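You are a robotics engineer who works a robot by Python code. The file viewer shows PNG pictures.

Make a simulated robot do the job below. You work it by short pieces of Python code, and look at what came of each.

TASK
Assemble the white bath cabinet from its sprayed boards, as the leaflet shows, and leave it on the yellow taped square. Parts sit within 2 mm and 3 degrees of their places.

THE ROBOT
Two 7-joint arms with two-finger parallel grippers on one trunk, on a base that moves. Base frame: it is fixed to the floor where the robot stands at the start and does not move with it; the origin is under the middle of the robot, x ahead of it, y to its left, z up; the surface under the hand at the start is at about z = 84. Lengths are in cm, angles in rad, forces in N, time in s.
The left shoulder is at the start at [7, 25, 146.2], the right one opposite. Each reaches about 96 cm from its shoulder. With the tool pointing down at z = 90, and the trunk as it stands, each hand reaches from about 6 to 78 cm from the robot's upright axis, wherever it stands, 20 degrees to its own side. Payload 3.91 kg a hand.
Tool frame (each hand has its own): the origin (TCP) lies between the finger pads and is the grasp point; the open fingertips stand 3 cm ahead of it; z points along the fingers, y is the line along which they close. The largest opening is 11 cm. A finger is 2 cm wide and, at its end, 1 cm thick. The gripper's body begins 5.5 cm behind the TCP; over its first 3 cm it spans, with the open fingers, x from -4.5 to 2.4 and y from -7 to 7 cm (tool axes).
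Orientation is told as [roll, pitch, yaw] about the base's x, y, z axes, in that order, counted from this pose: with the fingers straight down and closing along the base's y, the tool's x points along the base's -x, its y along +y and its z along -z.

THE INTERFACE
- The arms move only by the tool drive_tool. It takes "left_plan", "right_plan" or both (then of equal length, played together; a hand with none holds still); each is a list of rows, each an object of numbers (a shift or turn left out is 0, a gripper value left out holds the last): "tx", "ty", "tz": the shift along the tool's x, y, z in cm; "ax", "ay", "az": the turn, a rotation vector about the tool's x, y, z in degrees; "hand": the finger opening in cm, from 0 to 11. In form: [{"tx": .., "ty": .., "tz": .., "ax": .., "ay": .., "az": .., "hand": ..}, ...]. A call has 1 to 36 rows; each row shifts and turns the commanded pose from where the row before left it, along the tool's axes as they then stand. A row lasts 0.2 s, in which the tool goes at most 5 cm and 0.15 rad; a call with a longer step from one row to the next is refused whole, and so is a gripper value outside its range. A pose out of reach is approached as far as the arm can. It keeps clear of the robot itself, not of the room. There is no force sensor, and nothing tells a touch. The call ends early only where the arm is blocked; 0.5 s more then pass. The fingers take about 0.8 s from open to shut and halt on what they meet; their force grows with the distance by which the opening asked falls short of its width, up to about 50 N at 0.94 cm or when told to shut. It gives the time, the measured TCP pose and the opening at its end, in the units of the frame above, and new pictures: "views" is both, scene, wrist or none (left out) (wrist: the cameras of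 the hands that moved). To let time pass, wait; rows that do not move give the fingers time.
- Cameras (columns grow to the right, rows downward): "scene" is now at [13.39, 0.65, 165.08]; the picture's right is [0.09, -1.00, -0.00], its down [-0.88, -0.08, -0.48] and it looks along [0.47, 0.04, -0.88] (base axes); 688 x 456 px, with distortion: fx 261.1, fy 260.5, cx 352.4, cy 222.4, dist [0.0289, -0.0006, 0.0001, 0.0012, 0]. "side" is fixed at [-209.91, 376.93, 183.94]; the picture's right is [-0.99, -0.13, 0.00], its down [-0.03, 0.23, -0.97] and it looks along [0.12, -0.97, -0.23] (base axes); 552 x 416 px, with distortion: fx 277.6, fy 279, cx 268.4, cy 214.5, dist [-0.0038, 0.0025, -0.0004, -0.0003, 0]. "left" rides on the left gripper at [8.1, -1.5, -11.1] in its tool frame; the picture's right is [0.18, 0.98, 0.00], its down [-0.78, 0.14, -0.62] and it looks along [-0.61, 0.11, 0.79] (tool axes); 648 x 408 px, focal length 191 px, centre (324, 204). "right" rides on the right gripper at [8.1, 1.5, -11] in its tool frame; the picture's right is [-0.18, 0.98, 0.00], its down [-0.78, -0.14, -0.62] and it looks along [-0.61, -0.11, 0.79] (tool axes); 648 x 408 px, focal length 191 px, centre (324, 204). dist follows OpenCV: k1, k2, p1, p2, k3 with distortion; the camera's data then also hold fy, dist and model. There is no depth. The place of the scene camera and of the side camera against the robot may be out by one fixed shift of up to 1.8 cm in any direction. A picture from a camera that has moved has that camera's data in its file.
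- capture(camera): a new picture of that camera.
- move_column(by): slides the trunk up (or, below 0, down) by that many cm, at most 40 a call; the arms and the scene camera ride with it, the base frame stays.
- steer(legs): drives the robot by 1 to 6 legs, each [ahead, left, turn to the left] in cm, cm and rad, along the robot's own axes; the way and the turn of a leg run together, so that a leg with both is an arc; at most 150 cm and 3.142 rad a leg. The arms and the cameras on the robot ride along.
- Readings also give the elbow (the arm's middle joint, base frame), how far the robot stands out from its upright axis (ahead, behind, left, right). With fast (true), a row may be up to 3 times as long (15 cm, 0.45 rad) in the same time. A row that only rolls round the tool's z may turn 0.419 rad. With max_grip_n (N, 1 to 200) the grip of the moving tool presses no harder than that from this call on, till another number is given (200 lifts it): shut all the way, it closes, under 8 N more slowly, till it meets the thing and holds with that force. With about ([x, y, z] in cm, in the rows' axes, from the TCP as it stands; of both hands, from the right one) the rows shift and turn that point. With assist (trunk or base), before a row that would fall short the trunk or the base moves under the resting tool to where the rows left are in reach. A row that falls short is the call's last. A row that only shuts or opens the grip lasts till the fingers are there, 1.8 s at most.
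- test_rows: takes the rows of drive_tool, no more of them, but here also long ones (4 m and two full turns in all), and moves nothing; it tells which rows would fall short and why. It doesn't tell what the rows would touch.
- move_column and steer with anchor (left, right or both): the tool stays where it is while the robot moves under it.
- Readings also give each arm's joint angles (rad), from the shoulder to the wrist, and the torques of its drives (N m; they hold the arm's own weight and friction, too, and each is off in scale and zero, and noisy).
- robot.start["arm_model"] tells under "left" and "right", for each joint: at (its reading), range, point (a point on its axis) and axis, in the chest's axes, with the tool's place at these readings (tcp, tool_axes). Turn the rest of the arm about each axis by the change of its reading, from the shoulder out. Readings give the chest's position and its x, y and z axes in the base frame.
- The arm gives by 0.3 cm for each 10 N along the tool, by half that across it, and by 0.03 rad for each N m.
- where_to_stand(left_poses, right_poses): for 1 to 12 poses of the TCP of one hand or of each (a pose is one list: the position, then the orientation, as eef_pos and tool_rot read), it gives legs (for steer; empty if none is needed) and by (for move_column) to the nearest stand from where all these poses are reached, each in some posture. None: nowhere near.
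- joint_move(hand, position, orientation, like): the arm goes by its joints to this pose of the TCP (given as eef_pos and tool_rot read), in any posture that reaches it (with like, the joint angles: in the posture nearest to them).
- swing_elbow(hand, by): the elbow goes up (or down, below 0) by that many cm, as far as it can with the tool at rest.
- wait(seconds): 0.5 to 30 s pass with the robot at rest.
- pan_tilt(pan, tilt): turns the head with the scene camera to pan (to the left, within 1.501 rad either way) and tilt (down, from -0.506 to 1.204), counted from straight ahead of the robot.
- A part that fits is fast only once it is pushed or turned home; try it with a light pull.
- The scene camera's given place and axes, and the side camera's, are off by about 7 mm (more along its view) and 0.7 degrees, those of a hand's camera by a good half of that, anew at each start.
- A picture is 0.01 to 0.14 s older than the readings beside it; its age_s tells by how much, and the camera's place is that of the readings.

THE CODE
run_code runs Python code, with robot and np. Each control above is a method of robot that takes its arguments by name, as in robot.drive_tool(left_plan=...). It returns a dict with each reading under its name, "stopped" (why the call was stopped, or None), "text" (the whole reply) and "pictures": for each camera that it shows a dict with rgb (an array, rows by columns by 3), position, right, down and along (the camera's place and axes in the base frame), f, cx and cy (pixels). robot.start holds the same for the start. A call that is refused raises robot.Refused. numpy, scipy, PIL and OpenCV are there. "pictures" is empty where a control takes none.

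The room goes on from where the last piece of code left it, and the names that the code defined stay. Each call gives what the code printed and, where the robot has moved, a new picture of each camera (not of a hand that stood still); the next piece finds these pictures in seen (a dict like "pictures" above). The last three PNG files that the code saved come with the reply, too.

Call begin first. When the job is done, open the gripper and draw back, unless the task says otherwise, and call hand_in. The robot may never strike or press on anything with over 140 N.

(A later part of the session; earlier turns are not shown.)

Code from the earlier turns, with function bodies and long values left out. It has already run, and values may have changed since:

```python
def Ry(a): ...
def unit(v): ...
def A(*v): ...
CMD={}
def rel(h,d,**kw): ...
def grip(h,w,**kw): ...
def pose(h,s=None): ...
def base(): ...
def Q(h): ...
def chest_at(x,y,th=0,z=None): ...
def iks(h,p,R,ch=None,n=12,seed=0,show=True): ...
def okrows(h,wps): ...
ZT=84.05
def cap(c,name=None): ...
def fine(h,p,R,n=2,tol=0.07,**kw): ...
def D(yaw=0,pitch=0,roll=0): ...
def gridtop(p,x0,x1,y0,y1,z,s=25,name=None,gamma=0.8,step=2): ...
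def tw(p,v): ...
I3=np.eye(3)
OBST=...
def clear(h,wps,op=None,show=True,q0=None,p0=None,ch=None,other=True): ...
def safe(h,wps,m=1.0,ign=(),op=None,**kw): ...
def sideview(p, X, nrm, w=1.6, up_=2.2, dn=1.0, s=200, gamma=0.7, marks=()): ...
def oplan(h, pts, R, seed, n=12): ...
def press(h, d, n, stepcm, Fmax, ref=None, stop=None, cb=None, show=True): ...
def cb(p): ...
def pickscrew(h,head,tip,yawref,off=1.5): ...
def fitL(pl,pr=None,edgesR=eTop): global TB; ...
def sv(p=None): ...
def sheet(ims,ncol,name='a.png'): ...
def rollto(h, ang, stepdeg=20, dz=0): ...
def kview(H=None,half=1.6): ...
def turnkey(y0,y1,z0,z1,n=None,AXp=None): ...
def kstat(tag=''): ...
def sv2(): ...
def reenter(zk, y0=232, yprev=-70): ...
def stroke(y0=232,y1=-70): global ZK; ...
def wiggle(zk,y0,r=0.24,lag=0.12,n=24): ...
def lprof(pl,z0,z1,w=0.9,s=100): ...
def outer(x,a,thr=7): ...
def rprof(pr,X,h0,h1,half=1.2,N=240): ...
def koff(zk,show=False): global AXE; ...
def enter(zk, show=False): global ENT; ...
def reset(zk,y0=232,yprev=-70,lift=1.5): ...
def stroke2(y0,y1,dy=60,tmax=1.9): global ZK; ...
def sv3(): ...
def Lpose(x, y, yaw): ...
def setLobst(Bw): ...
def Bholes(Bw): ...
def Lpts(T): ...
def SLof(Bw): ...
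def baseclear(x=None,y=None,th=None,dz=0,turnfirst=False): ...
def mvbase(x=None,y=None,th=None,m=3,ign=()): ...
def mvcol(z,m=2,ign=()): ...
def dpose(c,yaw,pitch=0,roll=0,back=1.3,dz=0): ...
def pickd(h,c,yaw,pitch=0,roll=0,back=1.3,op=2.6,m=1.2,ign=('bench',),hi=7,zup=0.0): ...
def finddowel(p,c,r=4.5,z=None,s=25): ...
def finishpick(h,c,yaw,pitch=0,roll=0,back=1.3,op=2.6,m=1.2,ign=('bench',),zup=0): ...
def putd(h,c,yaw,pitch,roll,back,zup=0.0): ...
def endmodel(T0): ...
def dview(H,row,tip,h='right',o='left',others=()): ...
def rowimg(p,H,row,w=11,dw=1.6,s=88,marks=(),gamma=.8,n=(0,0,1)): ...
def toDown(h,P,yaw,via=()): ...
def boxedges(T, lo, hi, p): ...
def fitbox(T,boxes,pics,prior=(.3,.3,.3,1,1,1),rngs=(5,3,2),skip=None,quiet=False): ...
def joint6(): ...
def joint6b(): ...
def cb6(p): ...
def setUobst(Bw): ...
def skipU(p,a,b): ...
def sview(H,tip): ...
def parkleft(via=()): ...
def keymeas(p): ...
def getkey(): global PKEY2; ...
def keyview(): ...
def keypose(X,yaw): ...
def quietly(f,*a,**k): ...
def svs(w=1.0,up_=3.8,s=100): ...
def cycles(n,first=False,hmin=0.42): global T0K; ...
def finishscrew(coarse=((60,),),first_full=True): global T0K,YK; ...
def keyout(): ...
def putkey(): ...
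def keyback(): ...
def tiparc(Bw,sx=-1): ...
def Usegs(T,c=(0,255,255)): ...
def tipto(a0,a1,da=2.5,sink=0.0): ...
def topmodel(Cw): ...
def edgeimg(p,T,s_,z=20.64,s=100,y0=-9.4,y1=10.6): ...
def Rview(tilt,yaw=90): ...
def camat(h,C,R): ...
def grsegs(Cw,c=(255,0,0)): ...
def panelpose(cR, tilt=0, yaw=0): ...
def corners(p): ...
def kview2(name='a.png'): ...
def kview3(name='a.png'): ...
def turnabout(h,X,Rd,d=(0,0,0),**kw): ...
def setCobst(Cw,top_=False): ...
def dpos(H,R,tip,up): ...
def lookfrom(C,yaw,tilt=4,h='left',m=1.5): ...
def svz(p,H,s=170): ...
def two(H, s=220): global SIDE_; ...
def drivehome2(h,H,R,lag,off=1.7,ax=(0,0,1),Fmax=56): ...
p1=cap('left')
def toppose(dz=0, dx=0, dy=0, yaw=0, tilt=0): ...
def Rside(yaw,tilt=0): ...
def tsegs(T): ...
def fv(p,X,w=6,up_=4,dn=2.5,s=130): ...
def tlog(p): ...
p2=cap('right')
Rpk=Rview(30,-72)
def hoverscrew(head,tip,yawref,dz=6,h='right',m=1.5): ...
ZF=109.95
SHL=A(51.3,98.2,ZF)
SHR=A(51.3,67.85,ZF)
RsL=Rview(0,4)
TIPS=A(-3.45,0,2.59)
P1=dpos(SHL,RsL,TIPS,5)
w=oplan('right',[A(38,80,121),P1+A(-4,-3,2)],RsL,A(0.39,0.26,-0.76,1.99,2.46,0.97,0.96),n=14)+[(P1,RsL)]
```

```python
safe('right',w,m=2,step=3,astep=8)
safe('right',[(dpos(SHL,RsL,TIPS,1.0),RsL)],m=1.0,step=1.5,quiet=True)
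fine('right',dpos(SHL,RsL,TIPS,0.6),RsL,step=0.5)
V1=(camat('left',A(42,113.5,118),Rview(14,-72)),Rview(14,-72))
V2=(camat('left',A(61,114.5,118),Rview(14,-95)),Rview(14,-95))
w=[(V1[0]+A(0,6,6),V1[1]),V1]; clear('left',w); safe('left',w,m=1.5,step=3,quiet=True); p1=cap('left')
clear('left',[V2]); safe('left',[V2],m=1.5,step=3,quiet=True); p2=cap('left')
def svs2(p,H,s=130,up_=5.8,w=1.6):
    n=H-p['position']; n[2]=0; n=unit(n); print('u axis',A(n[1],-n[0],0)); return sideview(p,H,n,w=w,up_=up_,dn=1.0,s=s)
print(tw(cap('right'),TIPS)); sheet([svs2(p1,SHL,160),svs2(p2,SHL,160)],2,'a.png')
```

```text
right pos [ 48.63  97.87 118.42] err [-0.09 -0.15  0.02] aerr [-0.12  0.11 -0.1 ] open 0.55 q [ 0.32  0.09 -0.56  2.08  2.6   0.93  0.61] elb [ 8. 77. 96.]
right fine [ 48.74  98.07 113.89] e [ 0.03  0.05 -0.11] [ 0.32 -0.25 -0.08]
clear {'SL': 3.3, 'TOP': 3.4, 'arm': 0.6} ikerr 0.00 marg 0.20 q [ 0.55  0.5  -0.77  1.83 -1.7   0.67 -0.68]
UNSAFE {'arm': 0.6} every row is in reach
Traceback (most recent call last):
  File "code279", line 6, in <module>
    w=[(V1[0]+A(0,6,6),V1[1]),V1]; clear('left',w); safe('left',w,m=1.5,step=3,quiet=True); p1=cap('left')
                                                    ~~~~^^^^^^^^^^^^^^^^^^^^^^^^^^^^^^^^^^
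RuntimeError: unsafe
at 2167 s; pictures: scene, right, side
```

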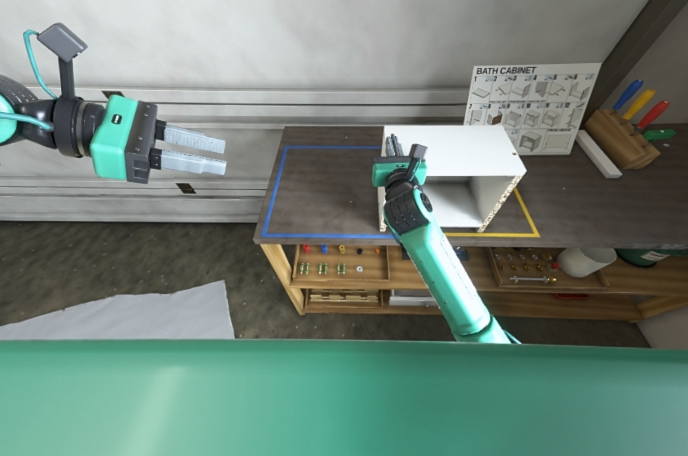

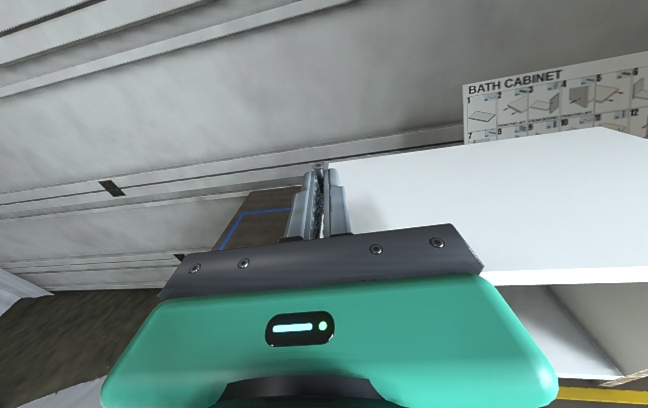

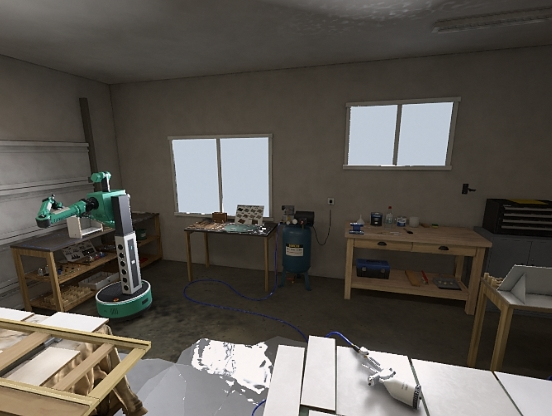

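```python
V1=(camat('left',A(47,115,117),Rview(12,-76)),Rview(12,-76))
V2=(camat('left',A(64,114,117),Rview(12,-92)),Rview(12,-92))
def svs2(p,H,s=130,up_=5.8,w=1.6):
    n=H-p['position']; n[2]=0; n=unit(n); print('u axis',A(n[1],-n[0],0)); return sideview(p,H,n,w=w,up_=up_,dn=1.0,s=s)
w=[(V1[0]+A(0,8,6),V1[1]),V1]; clear('left',w); safe('left',w,m=1.5,step=3,quiet=True); p1=cap('left')
clear('left',[V2]); safe('left',[V2],m=1.5,step=3,quiet=True); p2=cap('left')
print(tw(cap('right'),TIPS)); sheet([svs2(p1,SHL,160),svs2(p2,SHL,160)],2,'a.png')
```

```text
clear {'SL': 3.0, 'TOP': 3.3, 'arm': 2.6} ikerr 0.00 marg 0.22 q [ 0.59  0.43 -0.7   1.64 -1.47  0.78 -0.96]
clear {'SL': 2.9, 'BK': 4.1, 'TOP': 3.2, 'arm': 4.9} ikerr 0.00 marg 0.51 q [ 1.    0.11 -0.67  0.68 -1.18  1.3  -1.53]
[ 51.33  98.25 110.46]
u axis [-0.97 -0.25  0.  ]
u axis [-0.77  0.64  0.  ]
at 2172 s; pictures: scene, right, left, side, a.png
```

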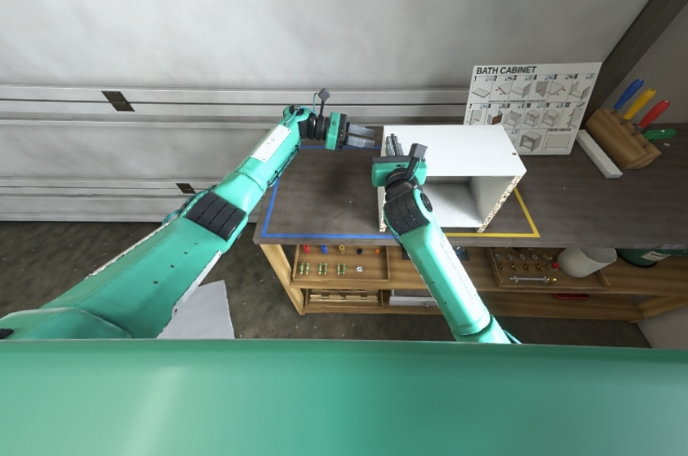

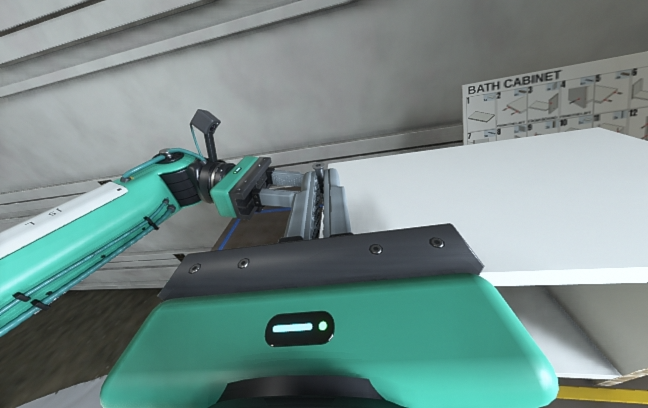

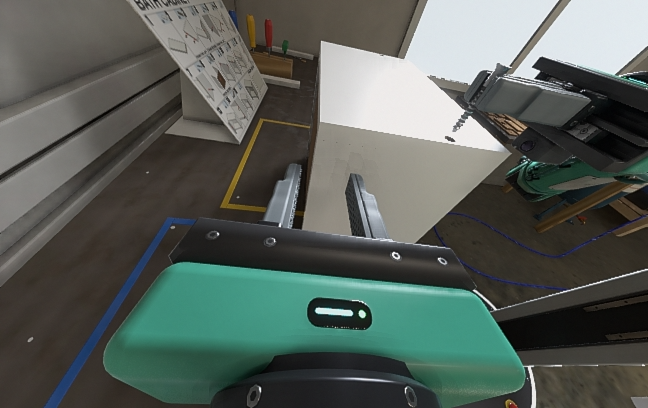

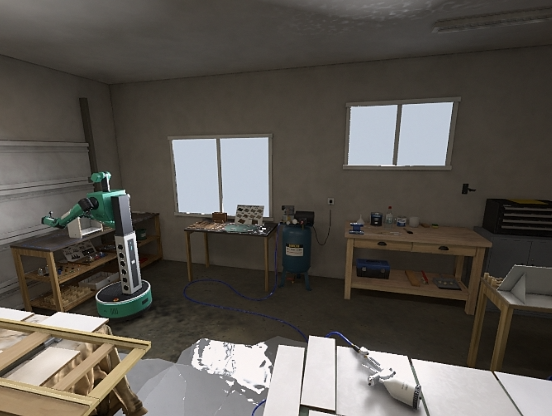

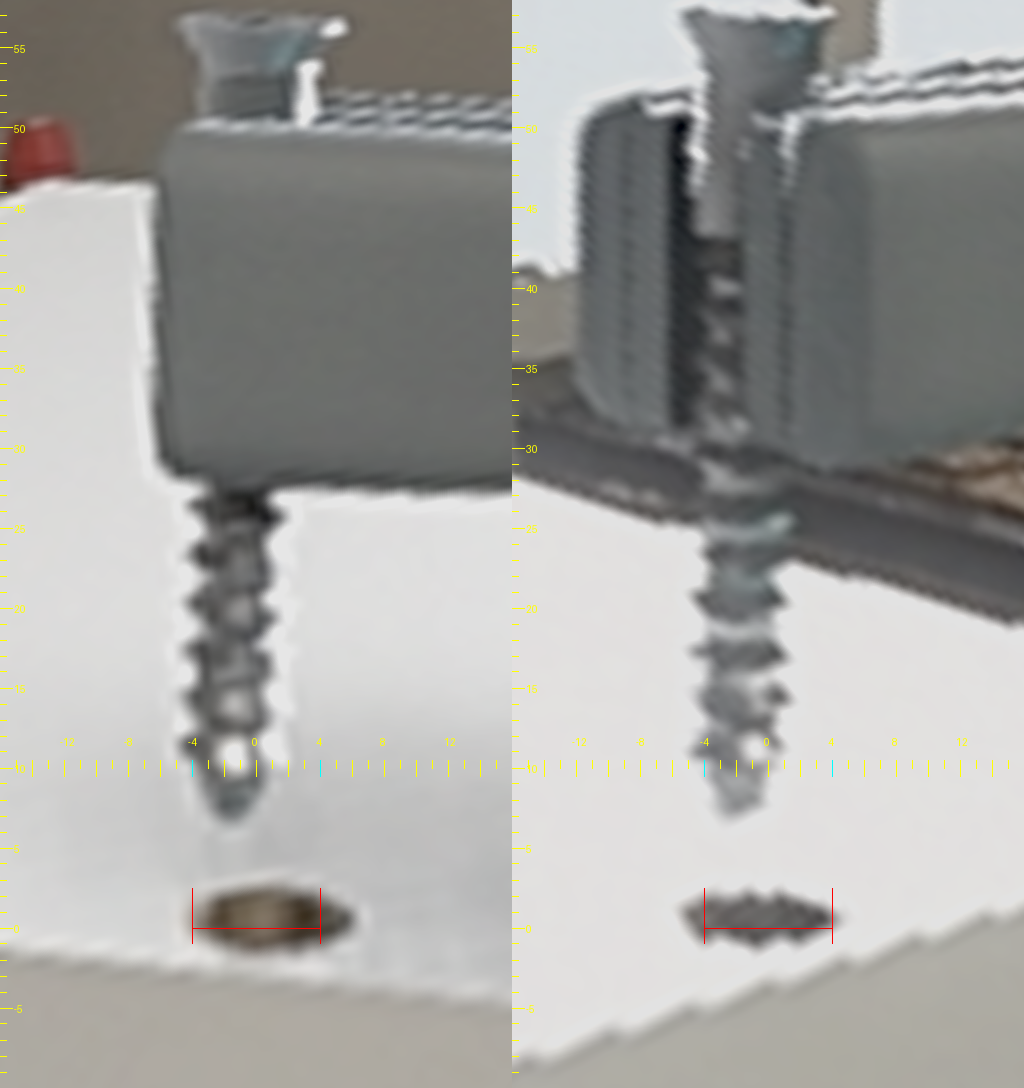

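```python
turnabout('right',tw(CMD['right'],TIPS),Ry(2.1),d=(-0.25,-0.08,-0.3),step=0.2,astep=1,quiet=True)
p2=cap('left'); safe('left',[V1],m=1.5,step=3,quiet=True); p1=cap('left')
print(tw(cap('right'),TIPS)); sheet([svs2(p1,SHL,160),svs2(p2,SHL,160)],2,'a.png')
clear('right',[(CMD['right'][0]+A(0,0,-2.2),CMD['right'][1])])
```

```text
[ 51.08  98.21 110.27]
u axis [-0.97 -0.25  0.  ]
u axis [-0.77  0.64  0.  ]
clear {'SL': 1.9, 'TOP': 0.3, 'arm': 2.2} ikerr 0.00 marg 0.35 q [ 0.22  0.1  -0.55  1.99  2.51  0.81  0.71]
at 2175 s; pictures: scene, right, left, side, a.png
```

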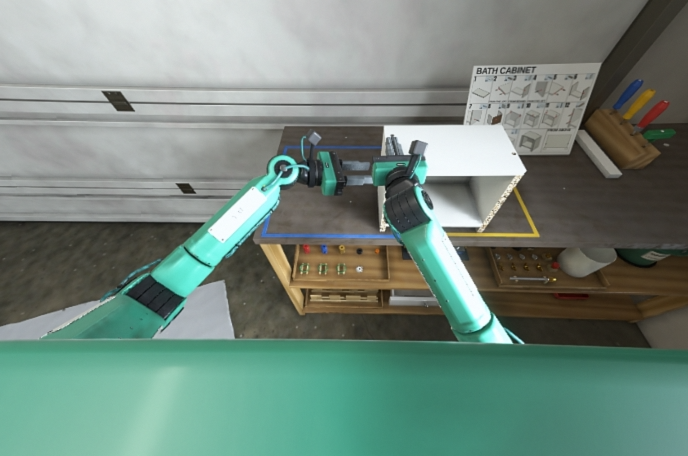

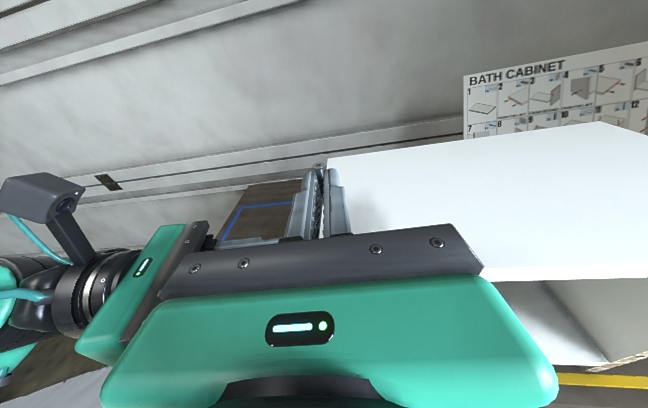

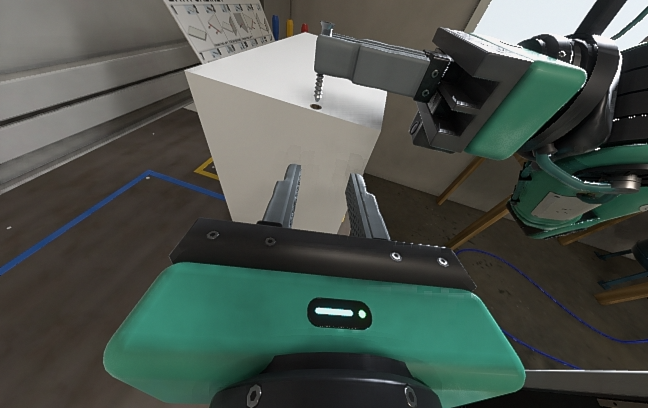

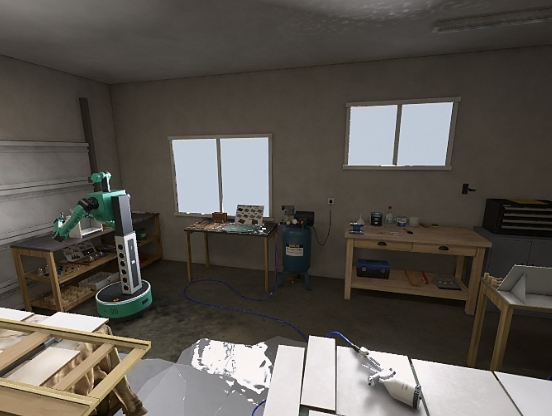

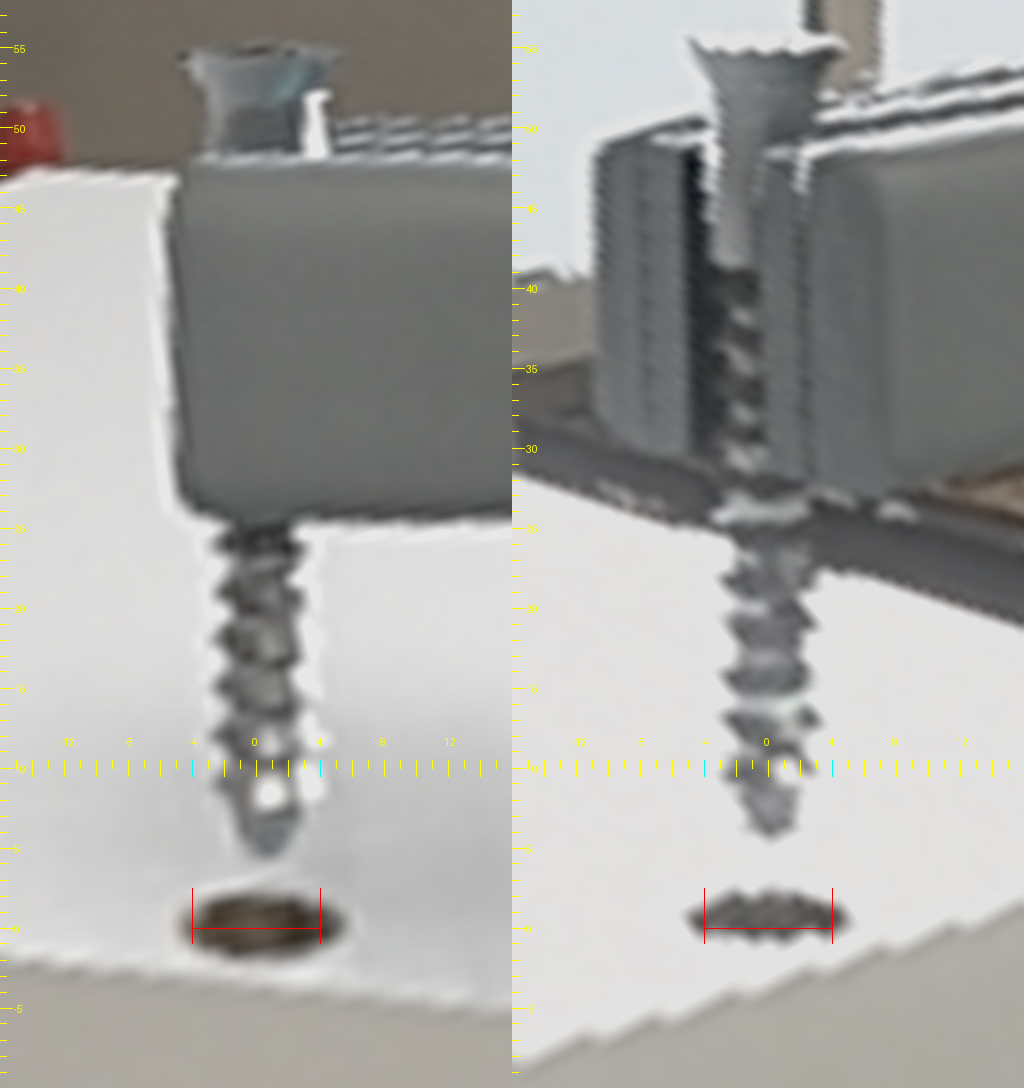

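```python
log=press('right',(0,0,-1),12,0.25,6.5,stop=2.55)
p1=cap('left'); sheet([svs2(p1,SHL,160,4)],2,'a.png')
```

```text
press (travel,lag,N) [(0.16, 0.09, 1), (0.56, -0.06, 1), (0.59, 0.16, 1), (0.92, 0.08, 1), (1.19, 0.06, 1), (1.43, 0.07, 1), (1.61, 0.14, 1), (1.77, 0.23, 3), (2.2, 0.05, 1), (2.26, 0.24, 5), (2.3, 0.45, 10)]
u axis [-0.97 -0.24  0.  ]
at 2183 s; pictures: scene, right, side, a.png
```

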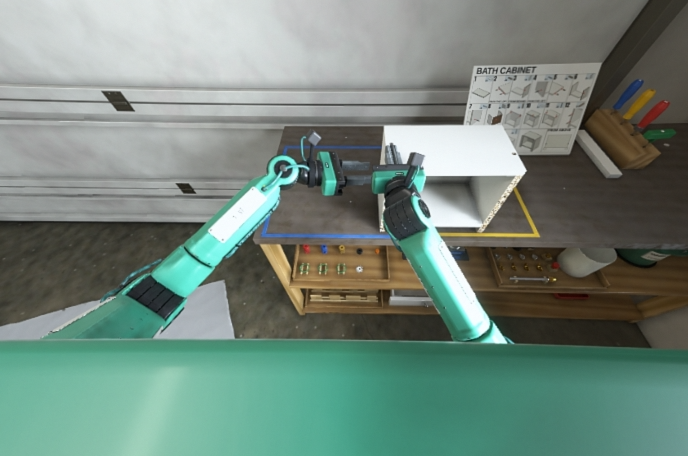

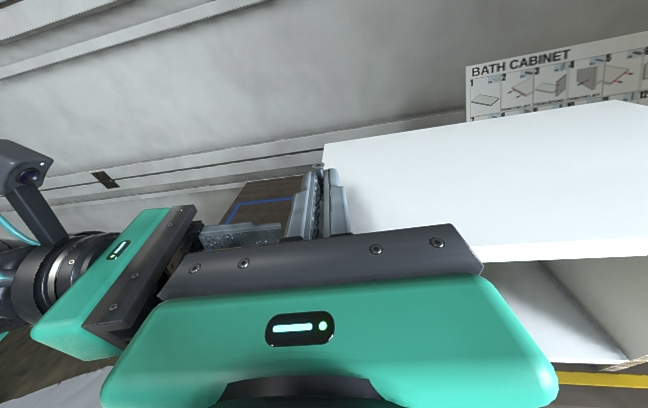

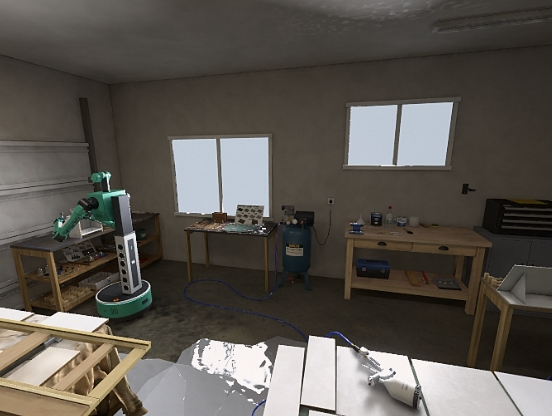

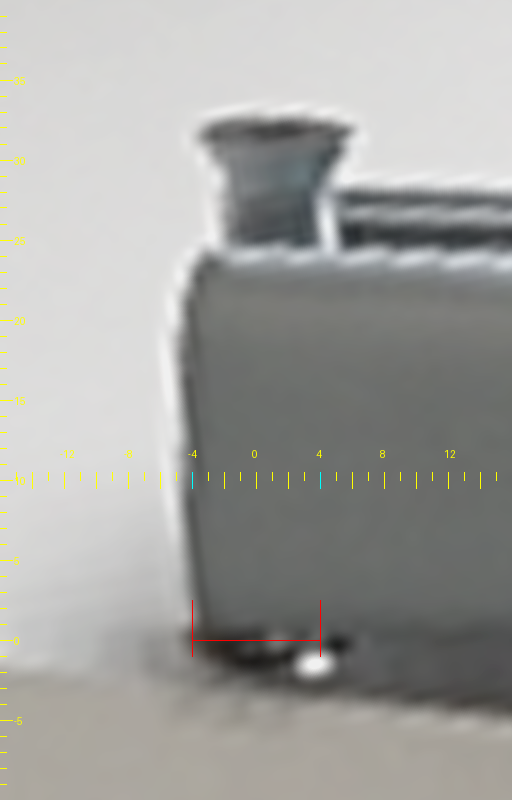

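```python
rel('right',(0,0,0.3),step=0.2,quiet=True); grip('right',3.0)
rel('right',(-2,0,0.7),step=0.7,quiet=True); rel('right',(-5,0,5),step=2,quiet=True)
p1=cap('left'); sheet([svs2(p1,SHL,160,4)],2,'a.png')
OBST['sL']=(SHL,I3,A(-.5,-.5,0),A(.5,.5,3.3))
b=base(); Ppk=A(b[0]+44,b[1]+24,130)
w=[(V1[0]+A(-2,10,8),V1[1]),(Ppk,Rpk)]; clear('left',w); safe('left',w,m=1.5,step=4,quiet=True)
w=oplan('right',[A(38,80,122),A(38,66,120)],D(-100),A(1.3,1.0,-1.2,1.9,1.5,-1.7,2.4),n=14); clear('right',w); print(okrows('right',w))
```

```text
right opening 3.03
u axis [-0.97 -0.24  0.  ]
clear {'SL': 5.0, 'TOP': 5.0} ikerr 0.00 marg 0.23 q [ 0.6   1.29 -0.26  2.28 -1.1   1.03 -0.45]
clear {'TOP': 5.0} ikerr 0.00 marg 0.09 q [ 1.13  1.12 -0.86  1.91  1.49 -1.92  2.45]
(True, 'every row is in reach')
at 2189 s; pictures: scene, right, left, side, a.png
```

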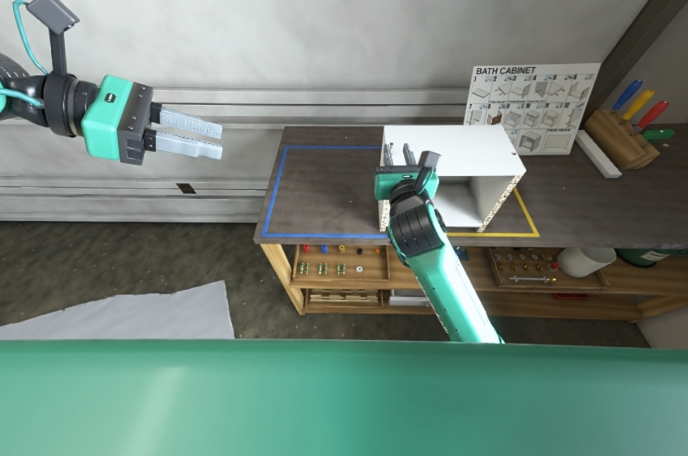

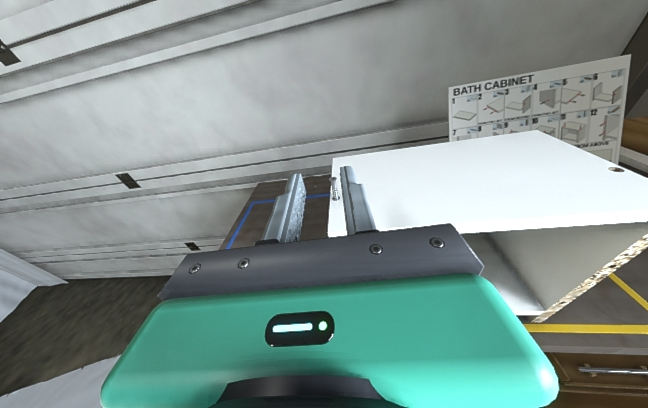

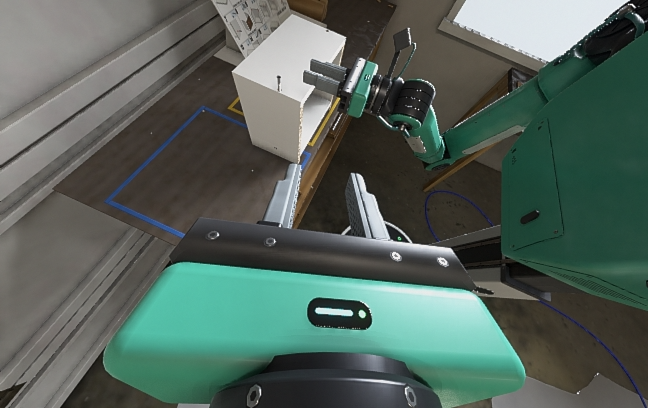

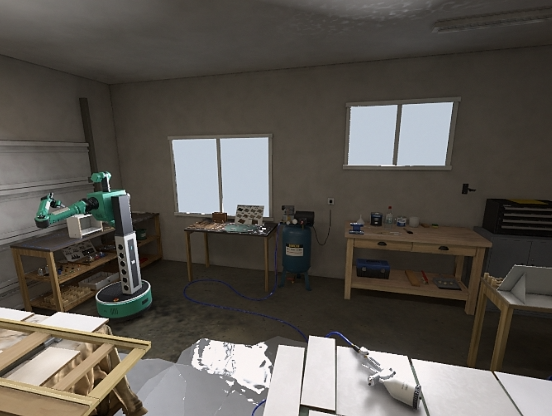

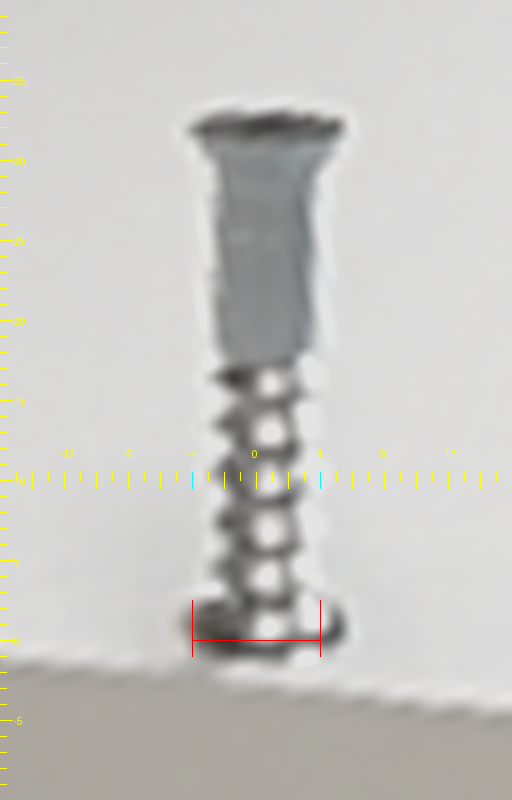

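```python
safe('right',w,m=2,step=4,quiet=True)
mvbase(-10,60,0); mvbase(-1,38,0); mvbase(-1,38,20); mvbase(7,36,20); mvcol(126)
print(pose('right')[0],Q('right'))
w=[(A(70,-16,108),D(-130)),(A(73,-26,103),D(-165))]; clear('right',w); print(okrows('right',w+[(A(75.2,-31,87),D(-180))]))
```

```text
baseW [-9.84 59.99  0.25]
baseW [-1.13 38.67  0.08]
baseW [-1.14 37.6  18.87]
baseW [ 7.35 36.15 20.08]
chest z 126.11
[ 69.18  17.19 112.85] [ 1.17  1.15 -0.92  1.94  1.52 -1.89  2.47]
clear {} ikerr 0.00 marg 0.14 q [ 0.9   1.62 -1.06  1.22  1.65 -1.43  2.83]
(True, 'every row is in reach')
at 2207 s; pictures: scene, right, left, side
```

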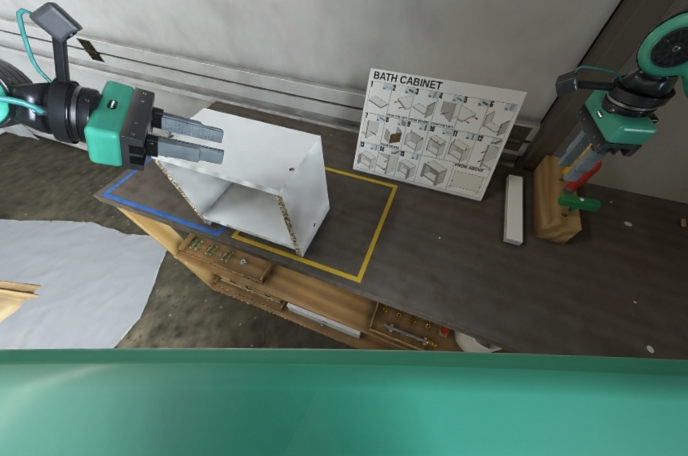

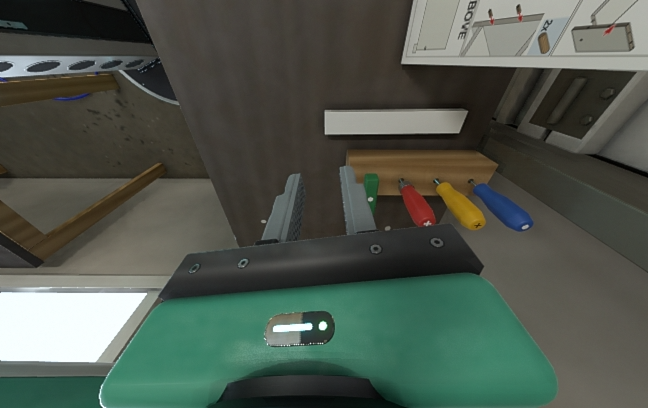

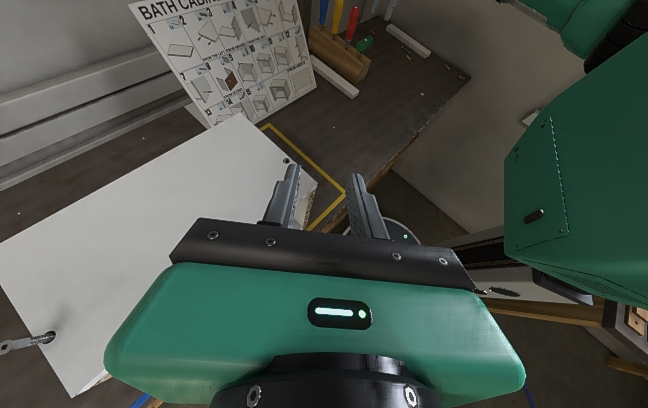

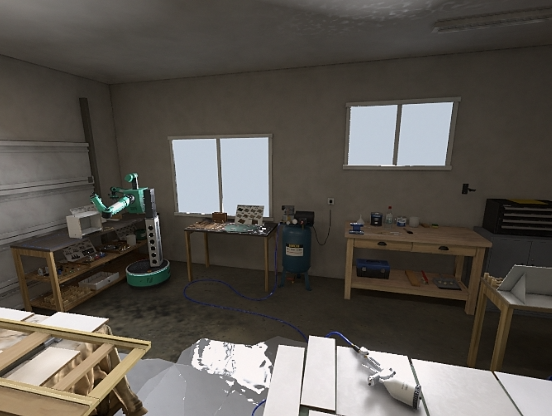

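```python
w[0]=(A(68,-12,112),D(-125)); safe('right',w,m=2,step=4)
grip('right',6); p=cap('right','fr1'); gridtop(p,66,96,-44,-22,ZT+0.4,s=40,name='b.png')
p=hoverscrew((76.9,-31.1),(71.9,-31.1),-180)
```

```text
right pos [ 73.33 -25.93 102.75] err [ 0.33  0.07 -0.25] aerr [-0.11  0.21 -0.28] open 3.03 q [ 0.91  1.62 -1.07  1.22  1.65 -1.43  2.84] elb [ 37. -22. 127.]
right opening 5.95
clear {'bench': -0.0, 'st2': 0.5} ikerr 0.00 marg 0.11 q [ 0.77  1.34 -1.14  0.73  1.72 -1.21  2.82]
at 2213 s; pictures: scene, right, side, b.png, a.png
```

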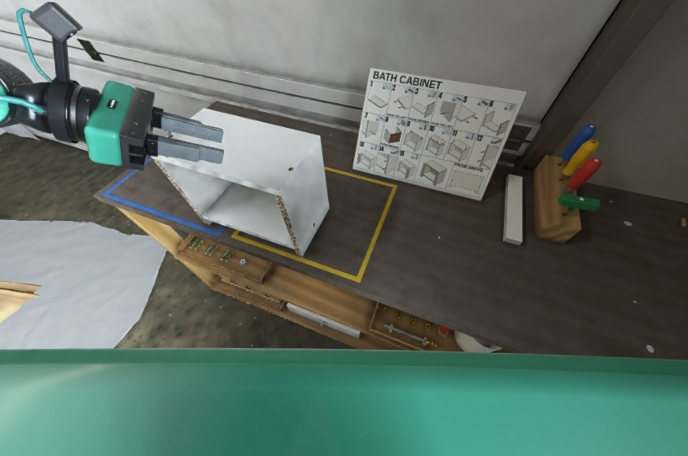

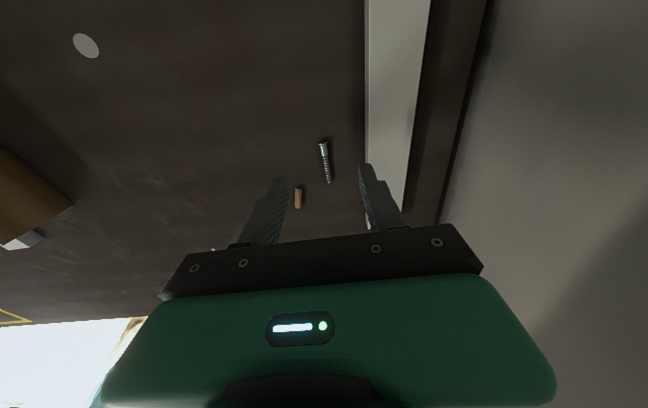

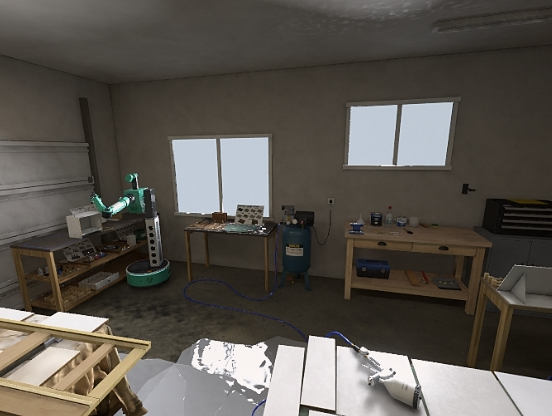

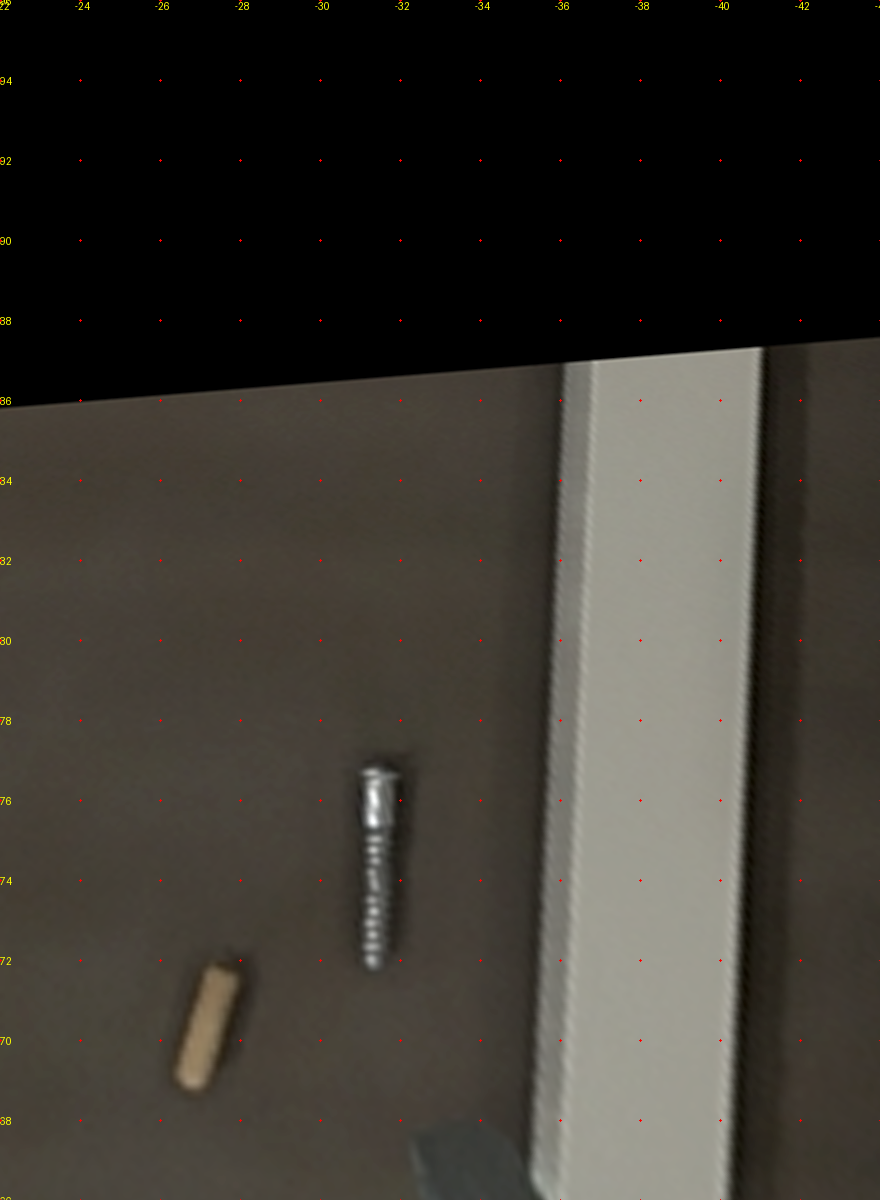

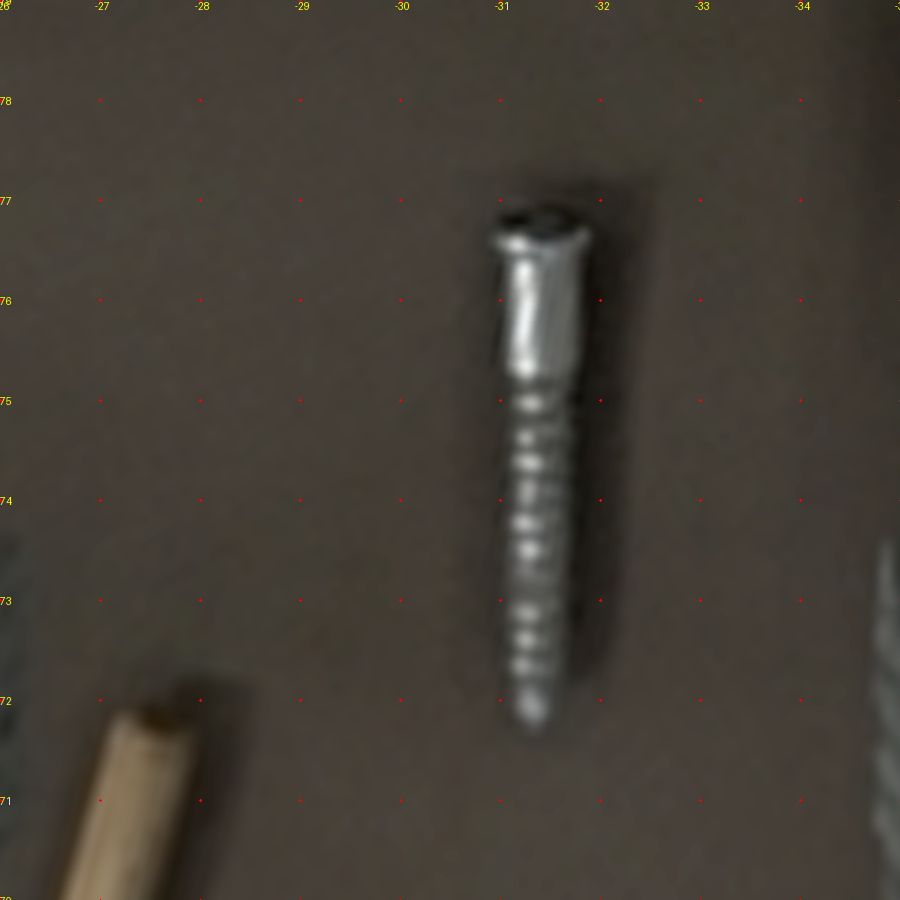

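```python
grip('right',2.6)
pickscrew('right',(76.75,-31.43),(71.75,-31.33),-180)
```

```text
right opening 2.53
right fine [ 75.3  -31.33  87.99] e [0.05 0.07 0.06] [-0.26 -0.07 -0.46]
at [-0.02  0.01 -0.1 ]
right opening 0.52
held 0.52
at 2219 s; pictures: scene, right, side, a.png
```

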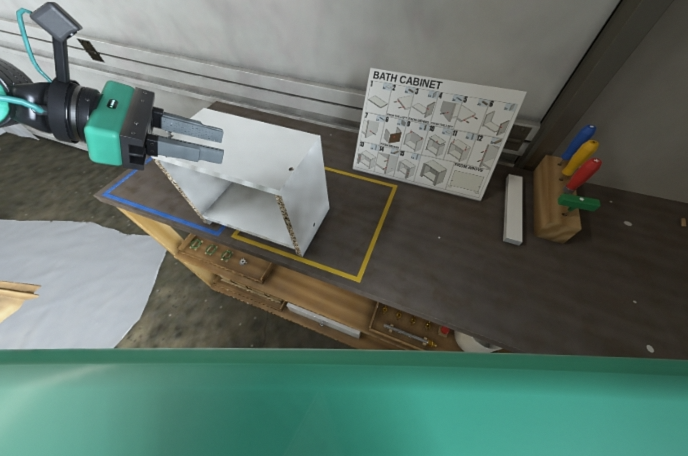

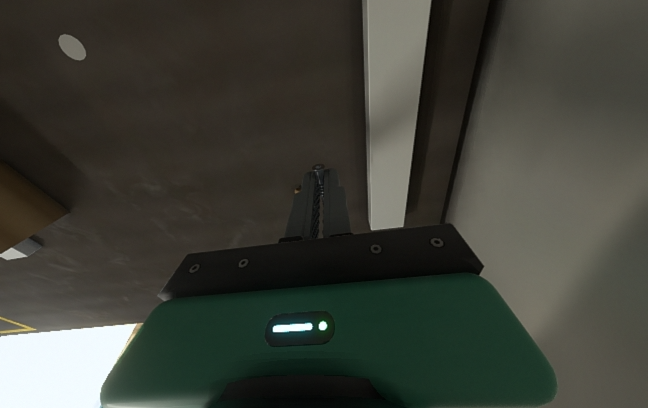

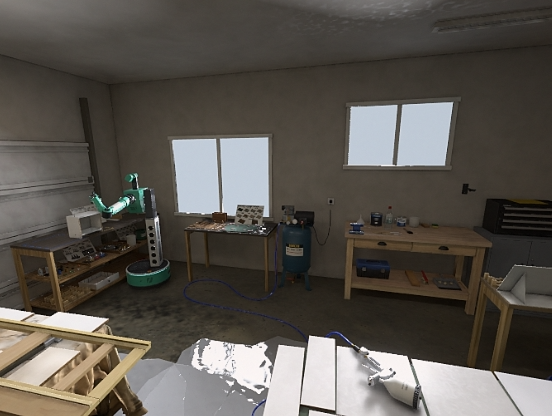

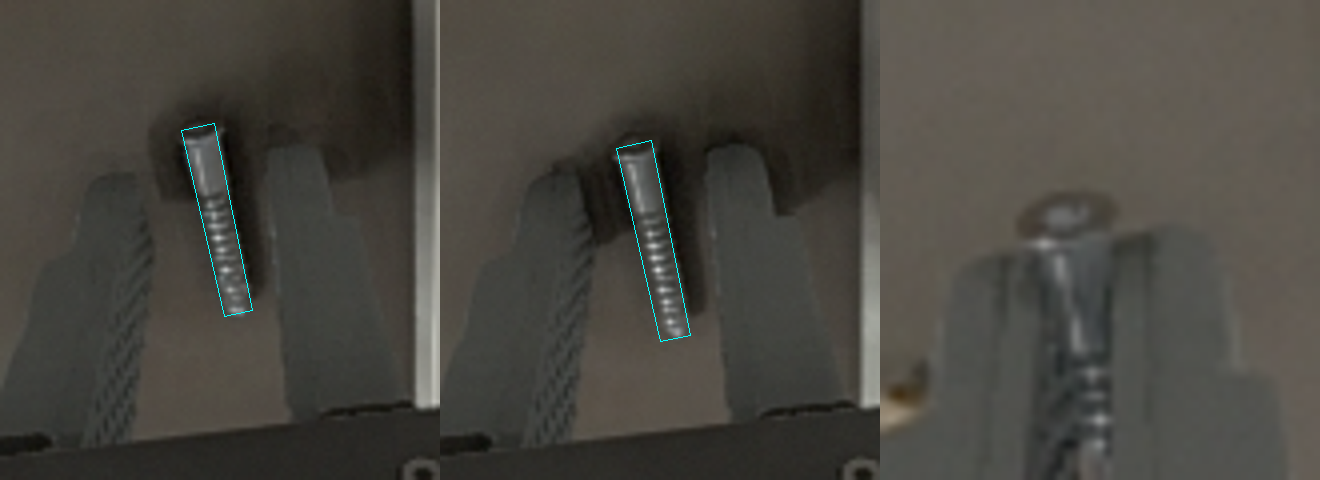

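```python
safe('right',[(A(73,-27,100),CMD['right'][1]),(A(67,-12,112),D(-125)),(A(62,12,114),Rview(60,100))],m=2,step=4,quiet=True)
mvcol(133); mvbase(-2,40,20); mvbase(-2,40,0); 
RsR=Rview(2,90)
w=[(A(54,10,118),Rview(30,90)),(A(54,24,119),RsR)]; clear('right',w); safe('right',w,m=2,step=4,quiet=True)
mvbase(-8,76,0)
w=[(dpos(SHR,RsR,TIPS,4),RsR),(dpos(SHR,RsR,TIPS,1),RsR)]; clear('right',w); safe('right',w,m=1,step=2,quiet=True)
fine('right',dpos(SHR,RsR,TIPS,0.4),RsR,step=0.5)
V1=(camat('left',A(35.5,77,119),Rview(14,-66)),Rview(14,-66))
w=[(A(33,88,118),Rview(20,-70)),V1]; clear('left',w); print(okrows('left',w))
```

```text
chest z 132.68
baseW [-2.3  40.3  20.08]
baseW [-1.68 40.11 -0.21]
clear {} ikerr 18.54 marg 0.03 q [-1.12  2.01  0.98  2.06  2.83 -0.55  1.75]
baseW [-8.22 76.33  0.37]
clear {'SR': 4.9, 'TOP': 3.3} ikerr 0.00 marg 0.76 q [ 0.53  0.47 -0.38  1.63  2.01 -1.22  2.  ]
right fine [ 51.44  65.4  113.93] e [0.14 0.02 0.05] [-0.17 -0.03  0.1 ]
clear {'SR': 3.5, 'TOP': 3.5} ikerr 0.00 marg 0.05 q [ 0.37  0.38 -0.86  2.14 -2.45  0.71 -0.08]
(True, 'every row is in reach')
at 2240 s; pictures: scene, right, left, side
```

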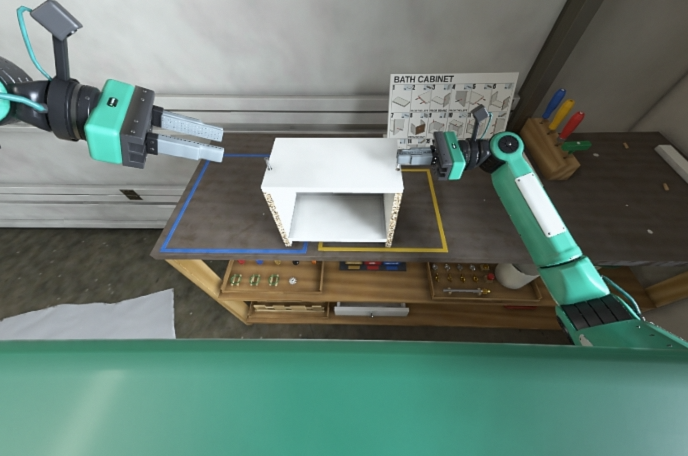

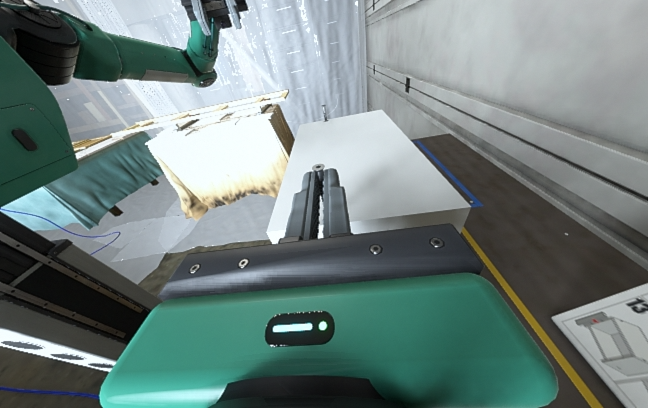

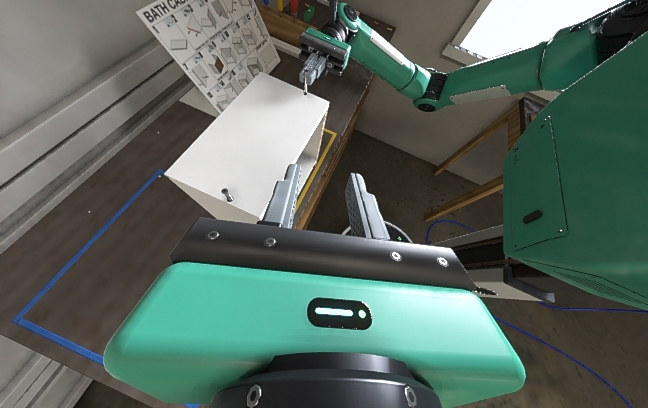

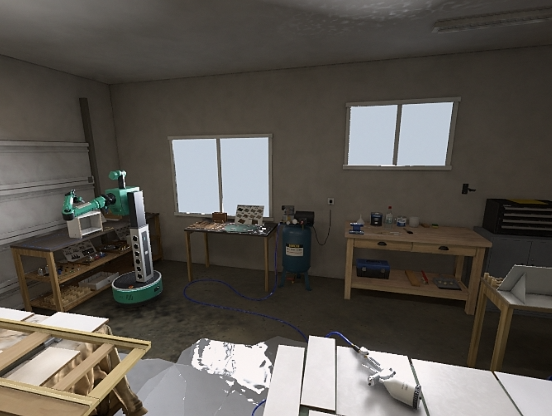

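```python
p0=cap('left')
safe('left',w,m=2,step=3,quiet=True); p1=cap('left'); pr=cap('right')
print(tw(pr,TIPS)-SHR)
sheet([svs2(p0,SHR,160),svs2(p1,SHR,160)],2,'a.png')
rowimg(pr,SHR,A(1,0,0),w=13,dw=3,s=70,marks=[(0,.5),(-6,0),(12,0)]).save('b.png')
```

```text
[ 0.03 -0.09  0.49]
u axis [-0.93 -0.38  0.  ]
u axis [-0.51 -0.86  0.  ]
at 2244 s; pictures: scene, left, side, a.png, b.png
```

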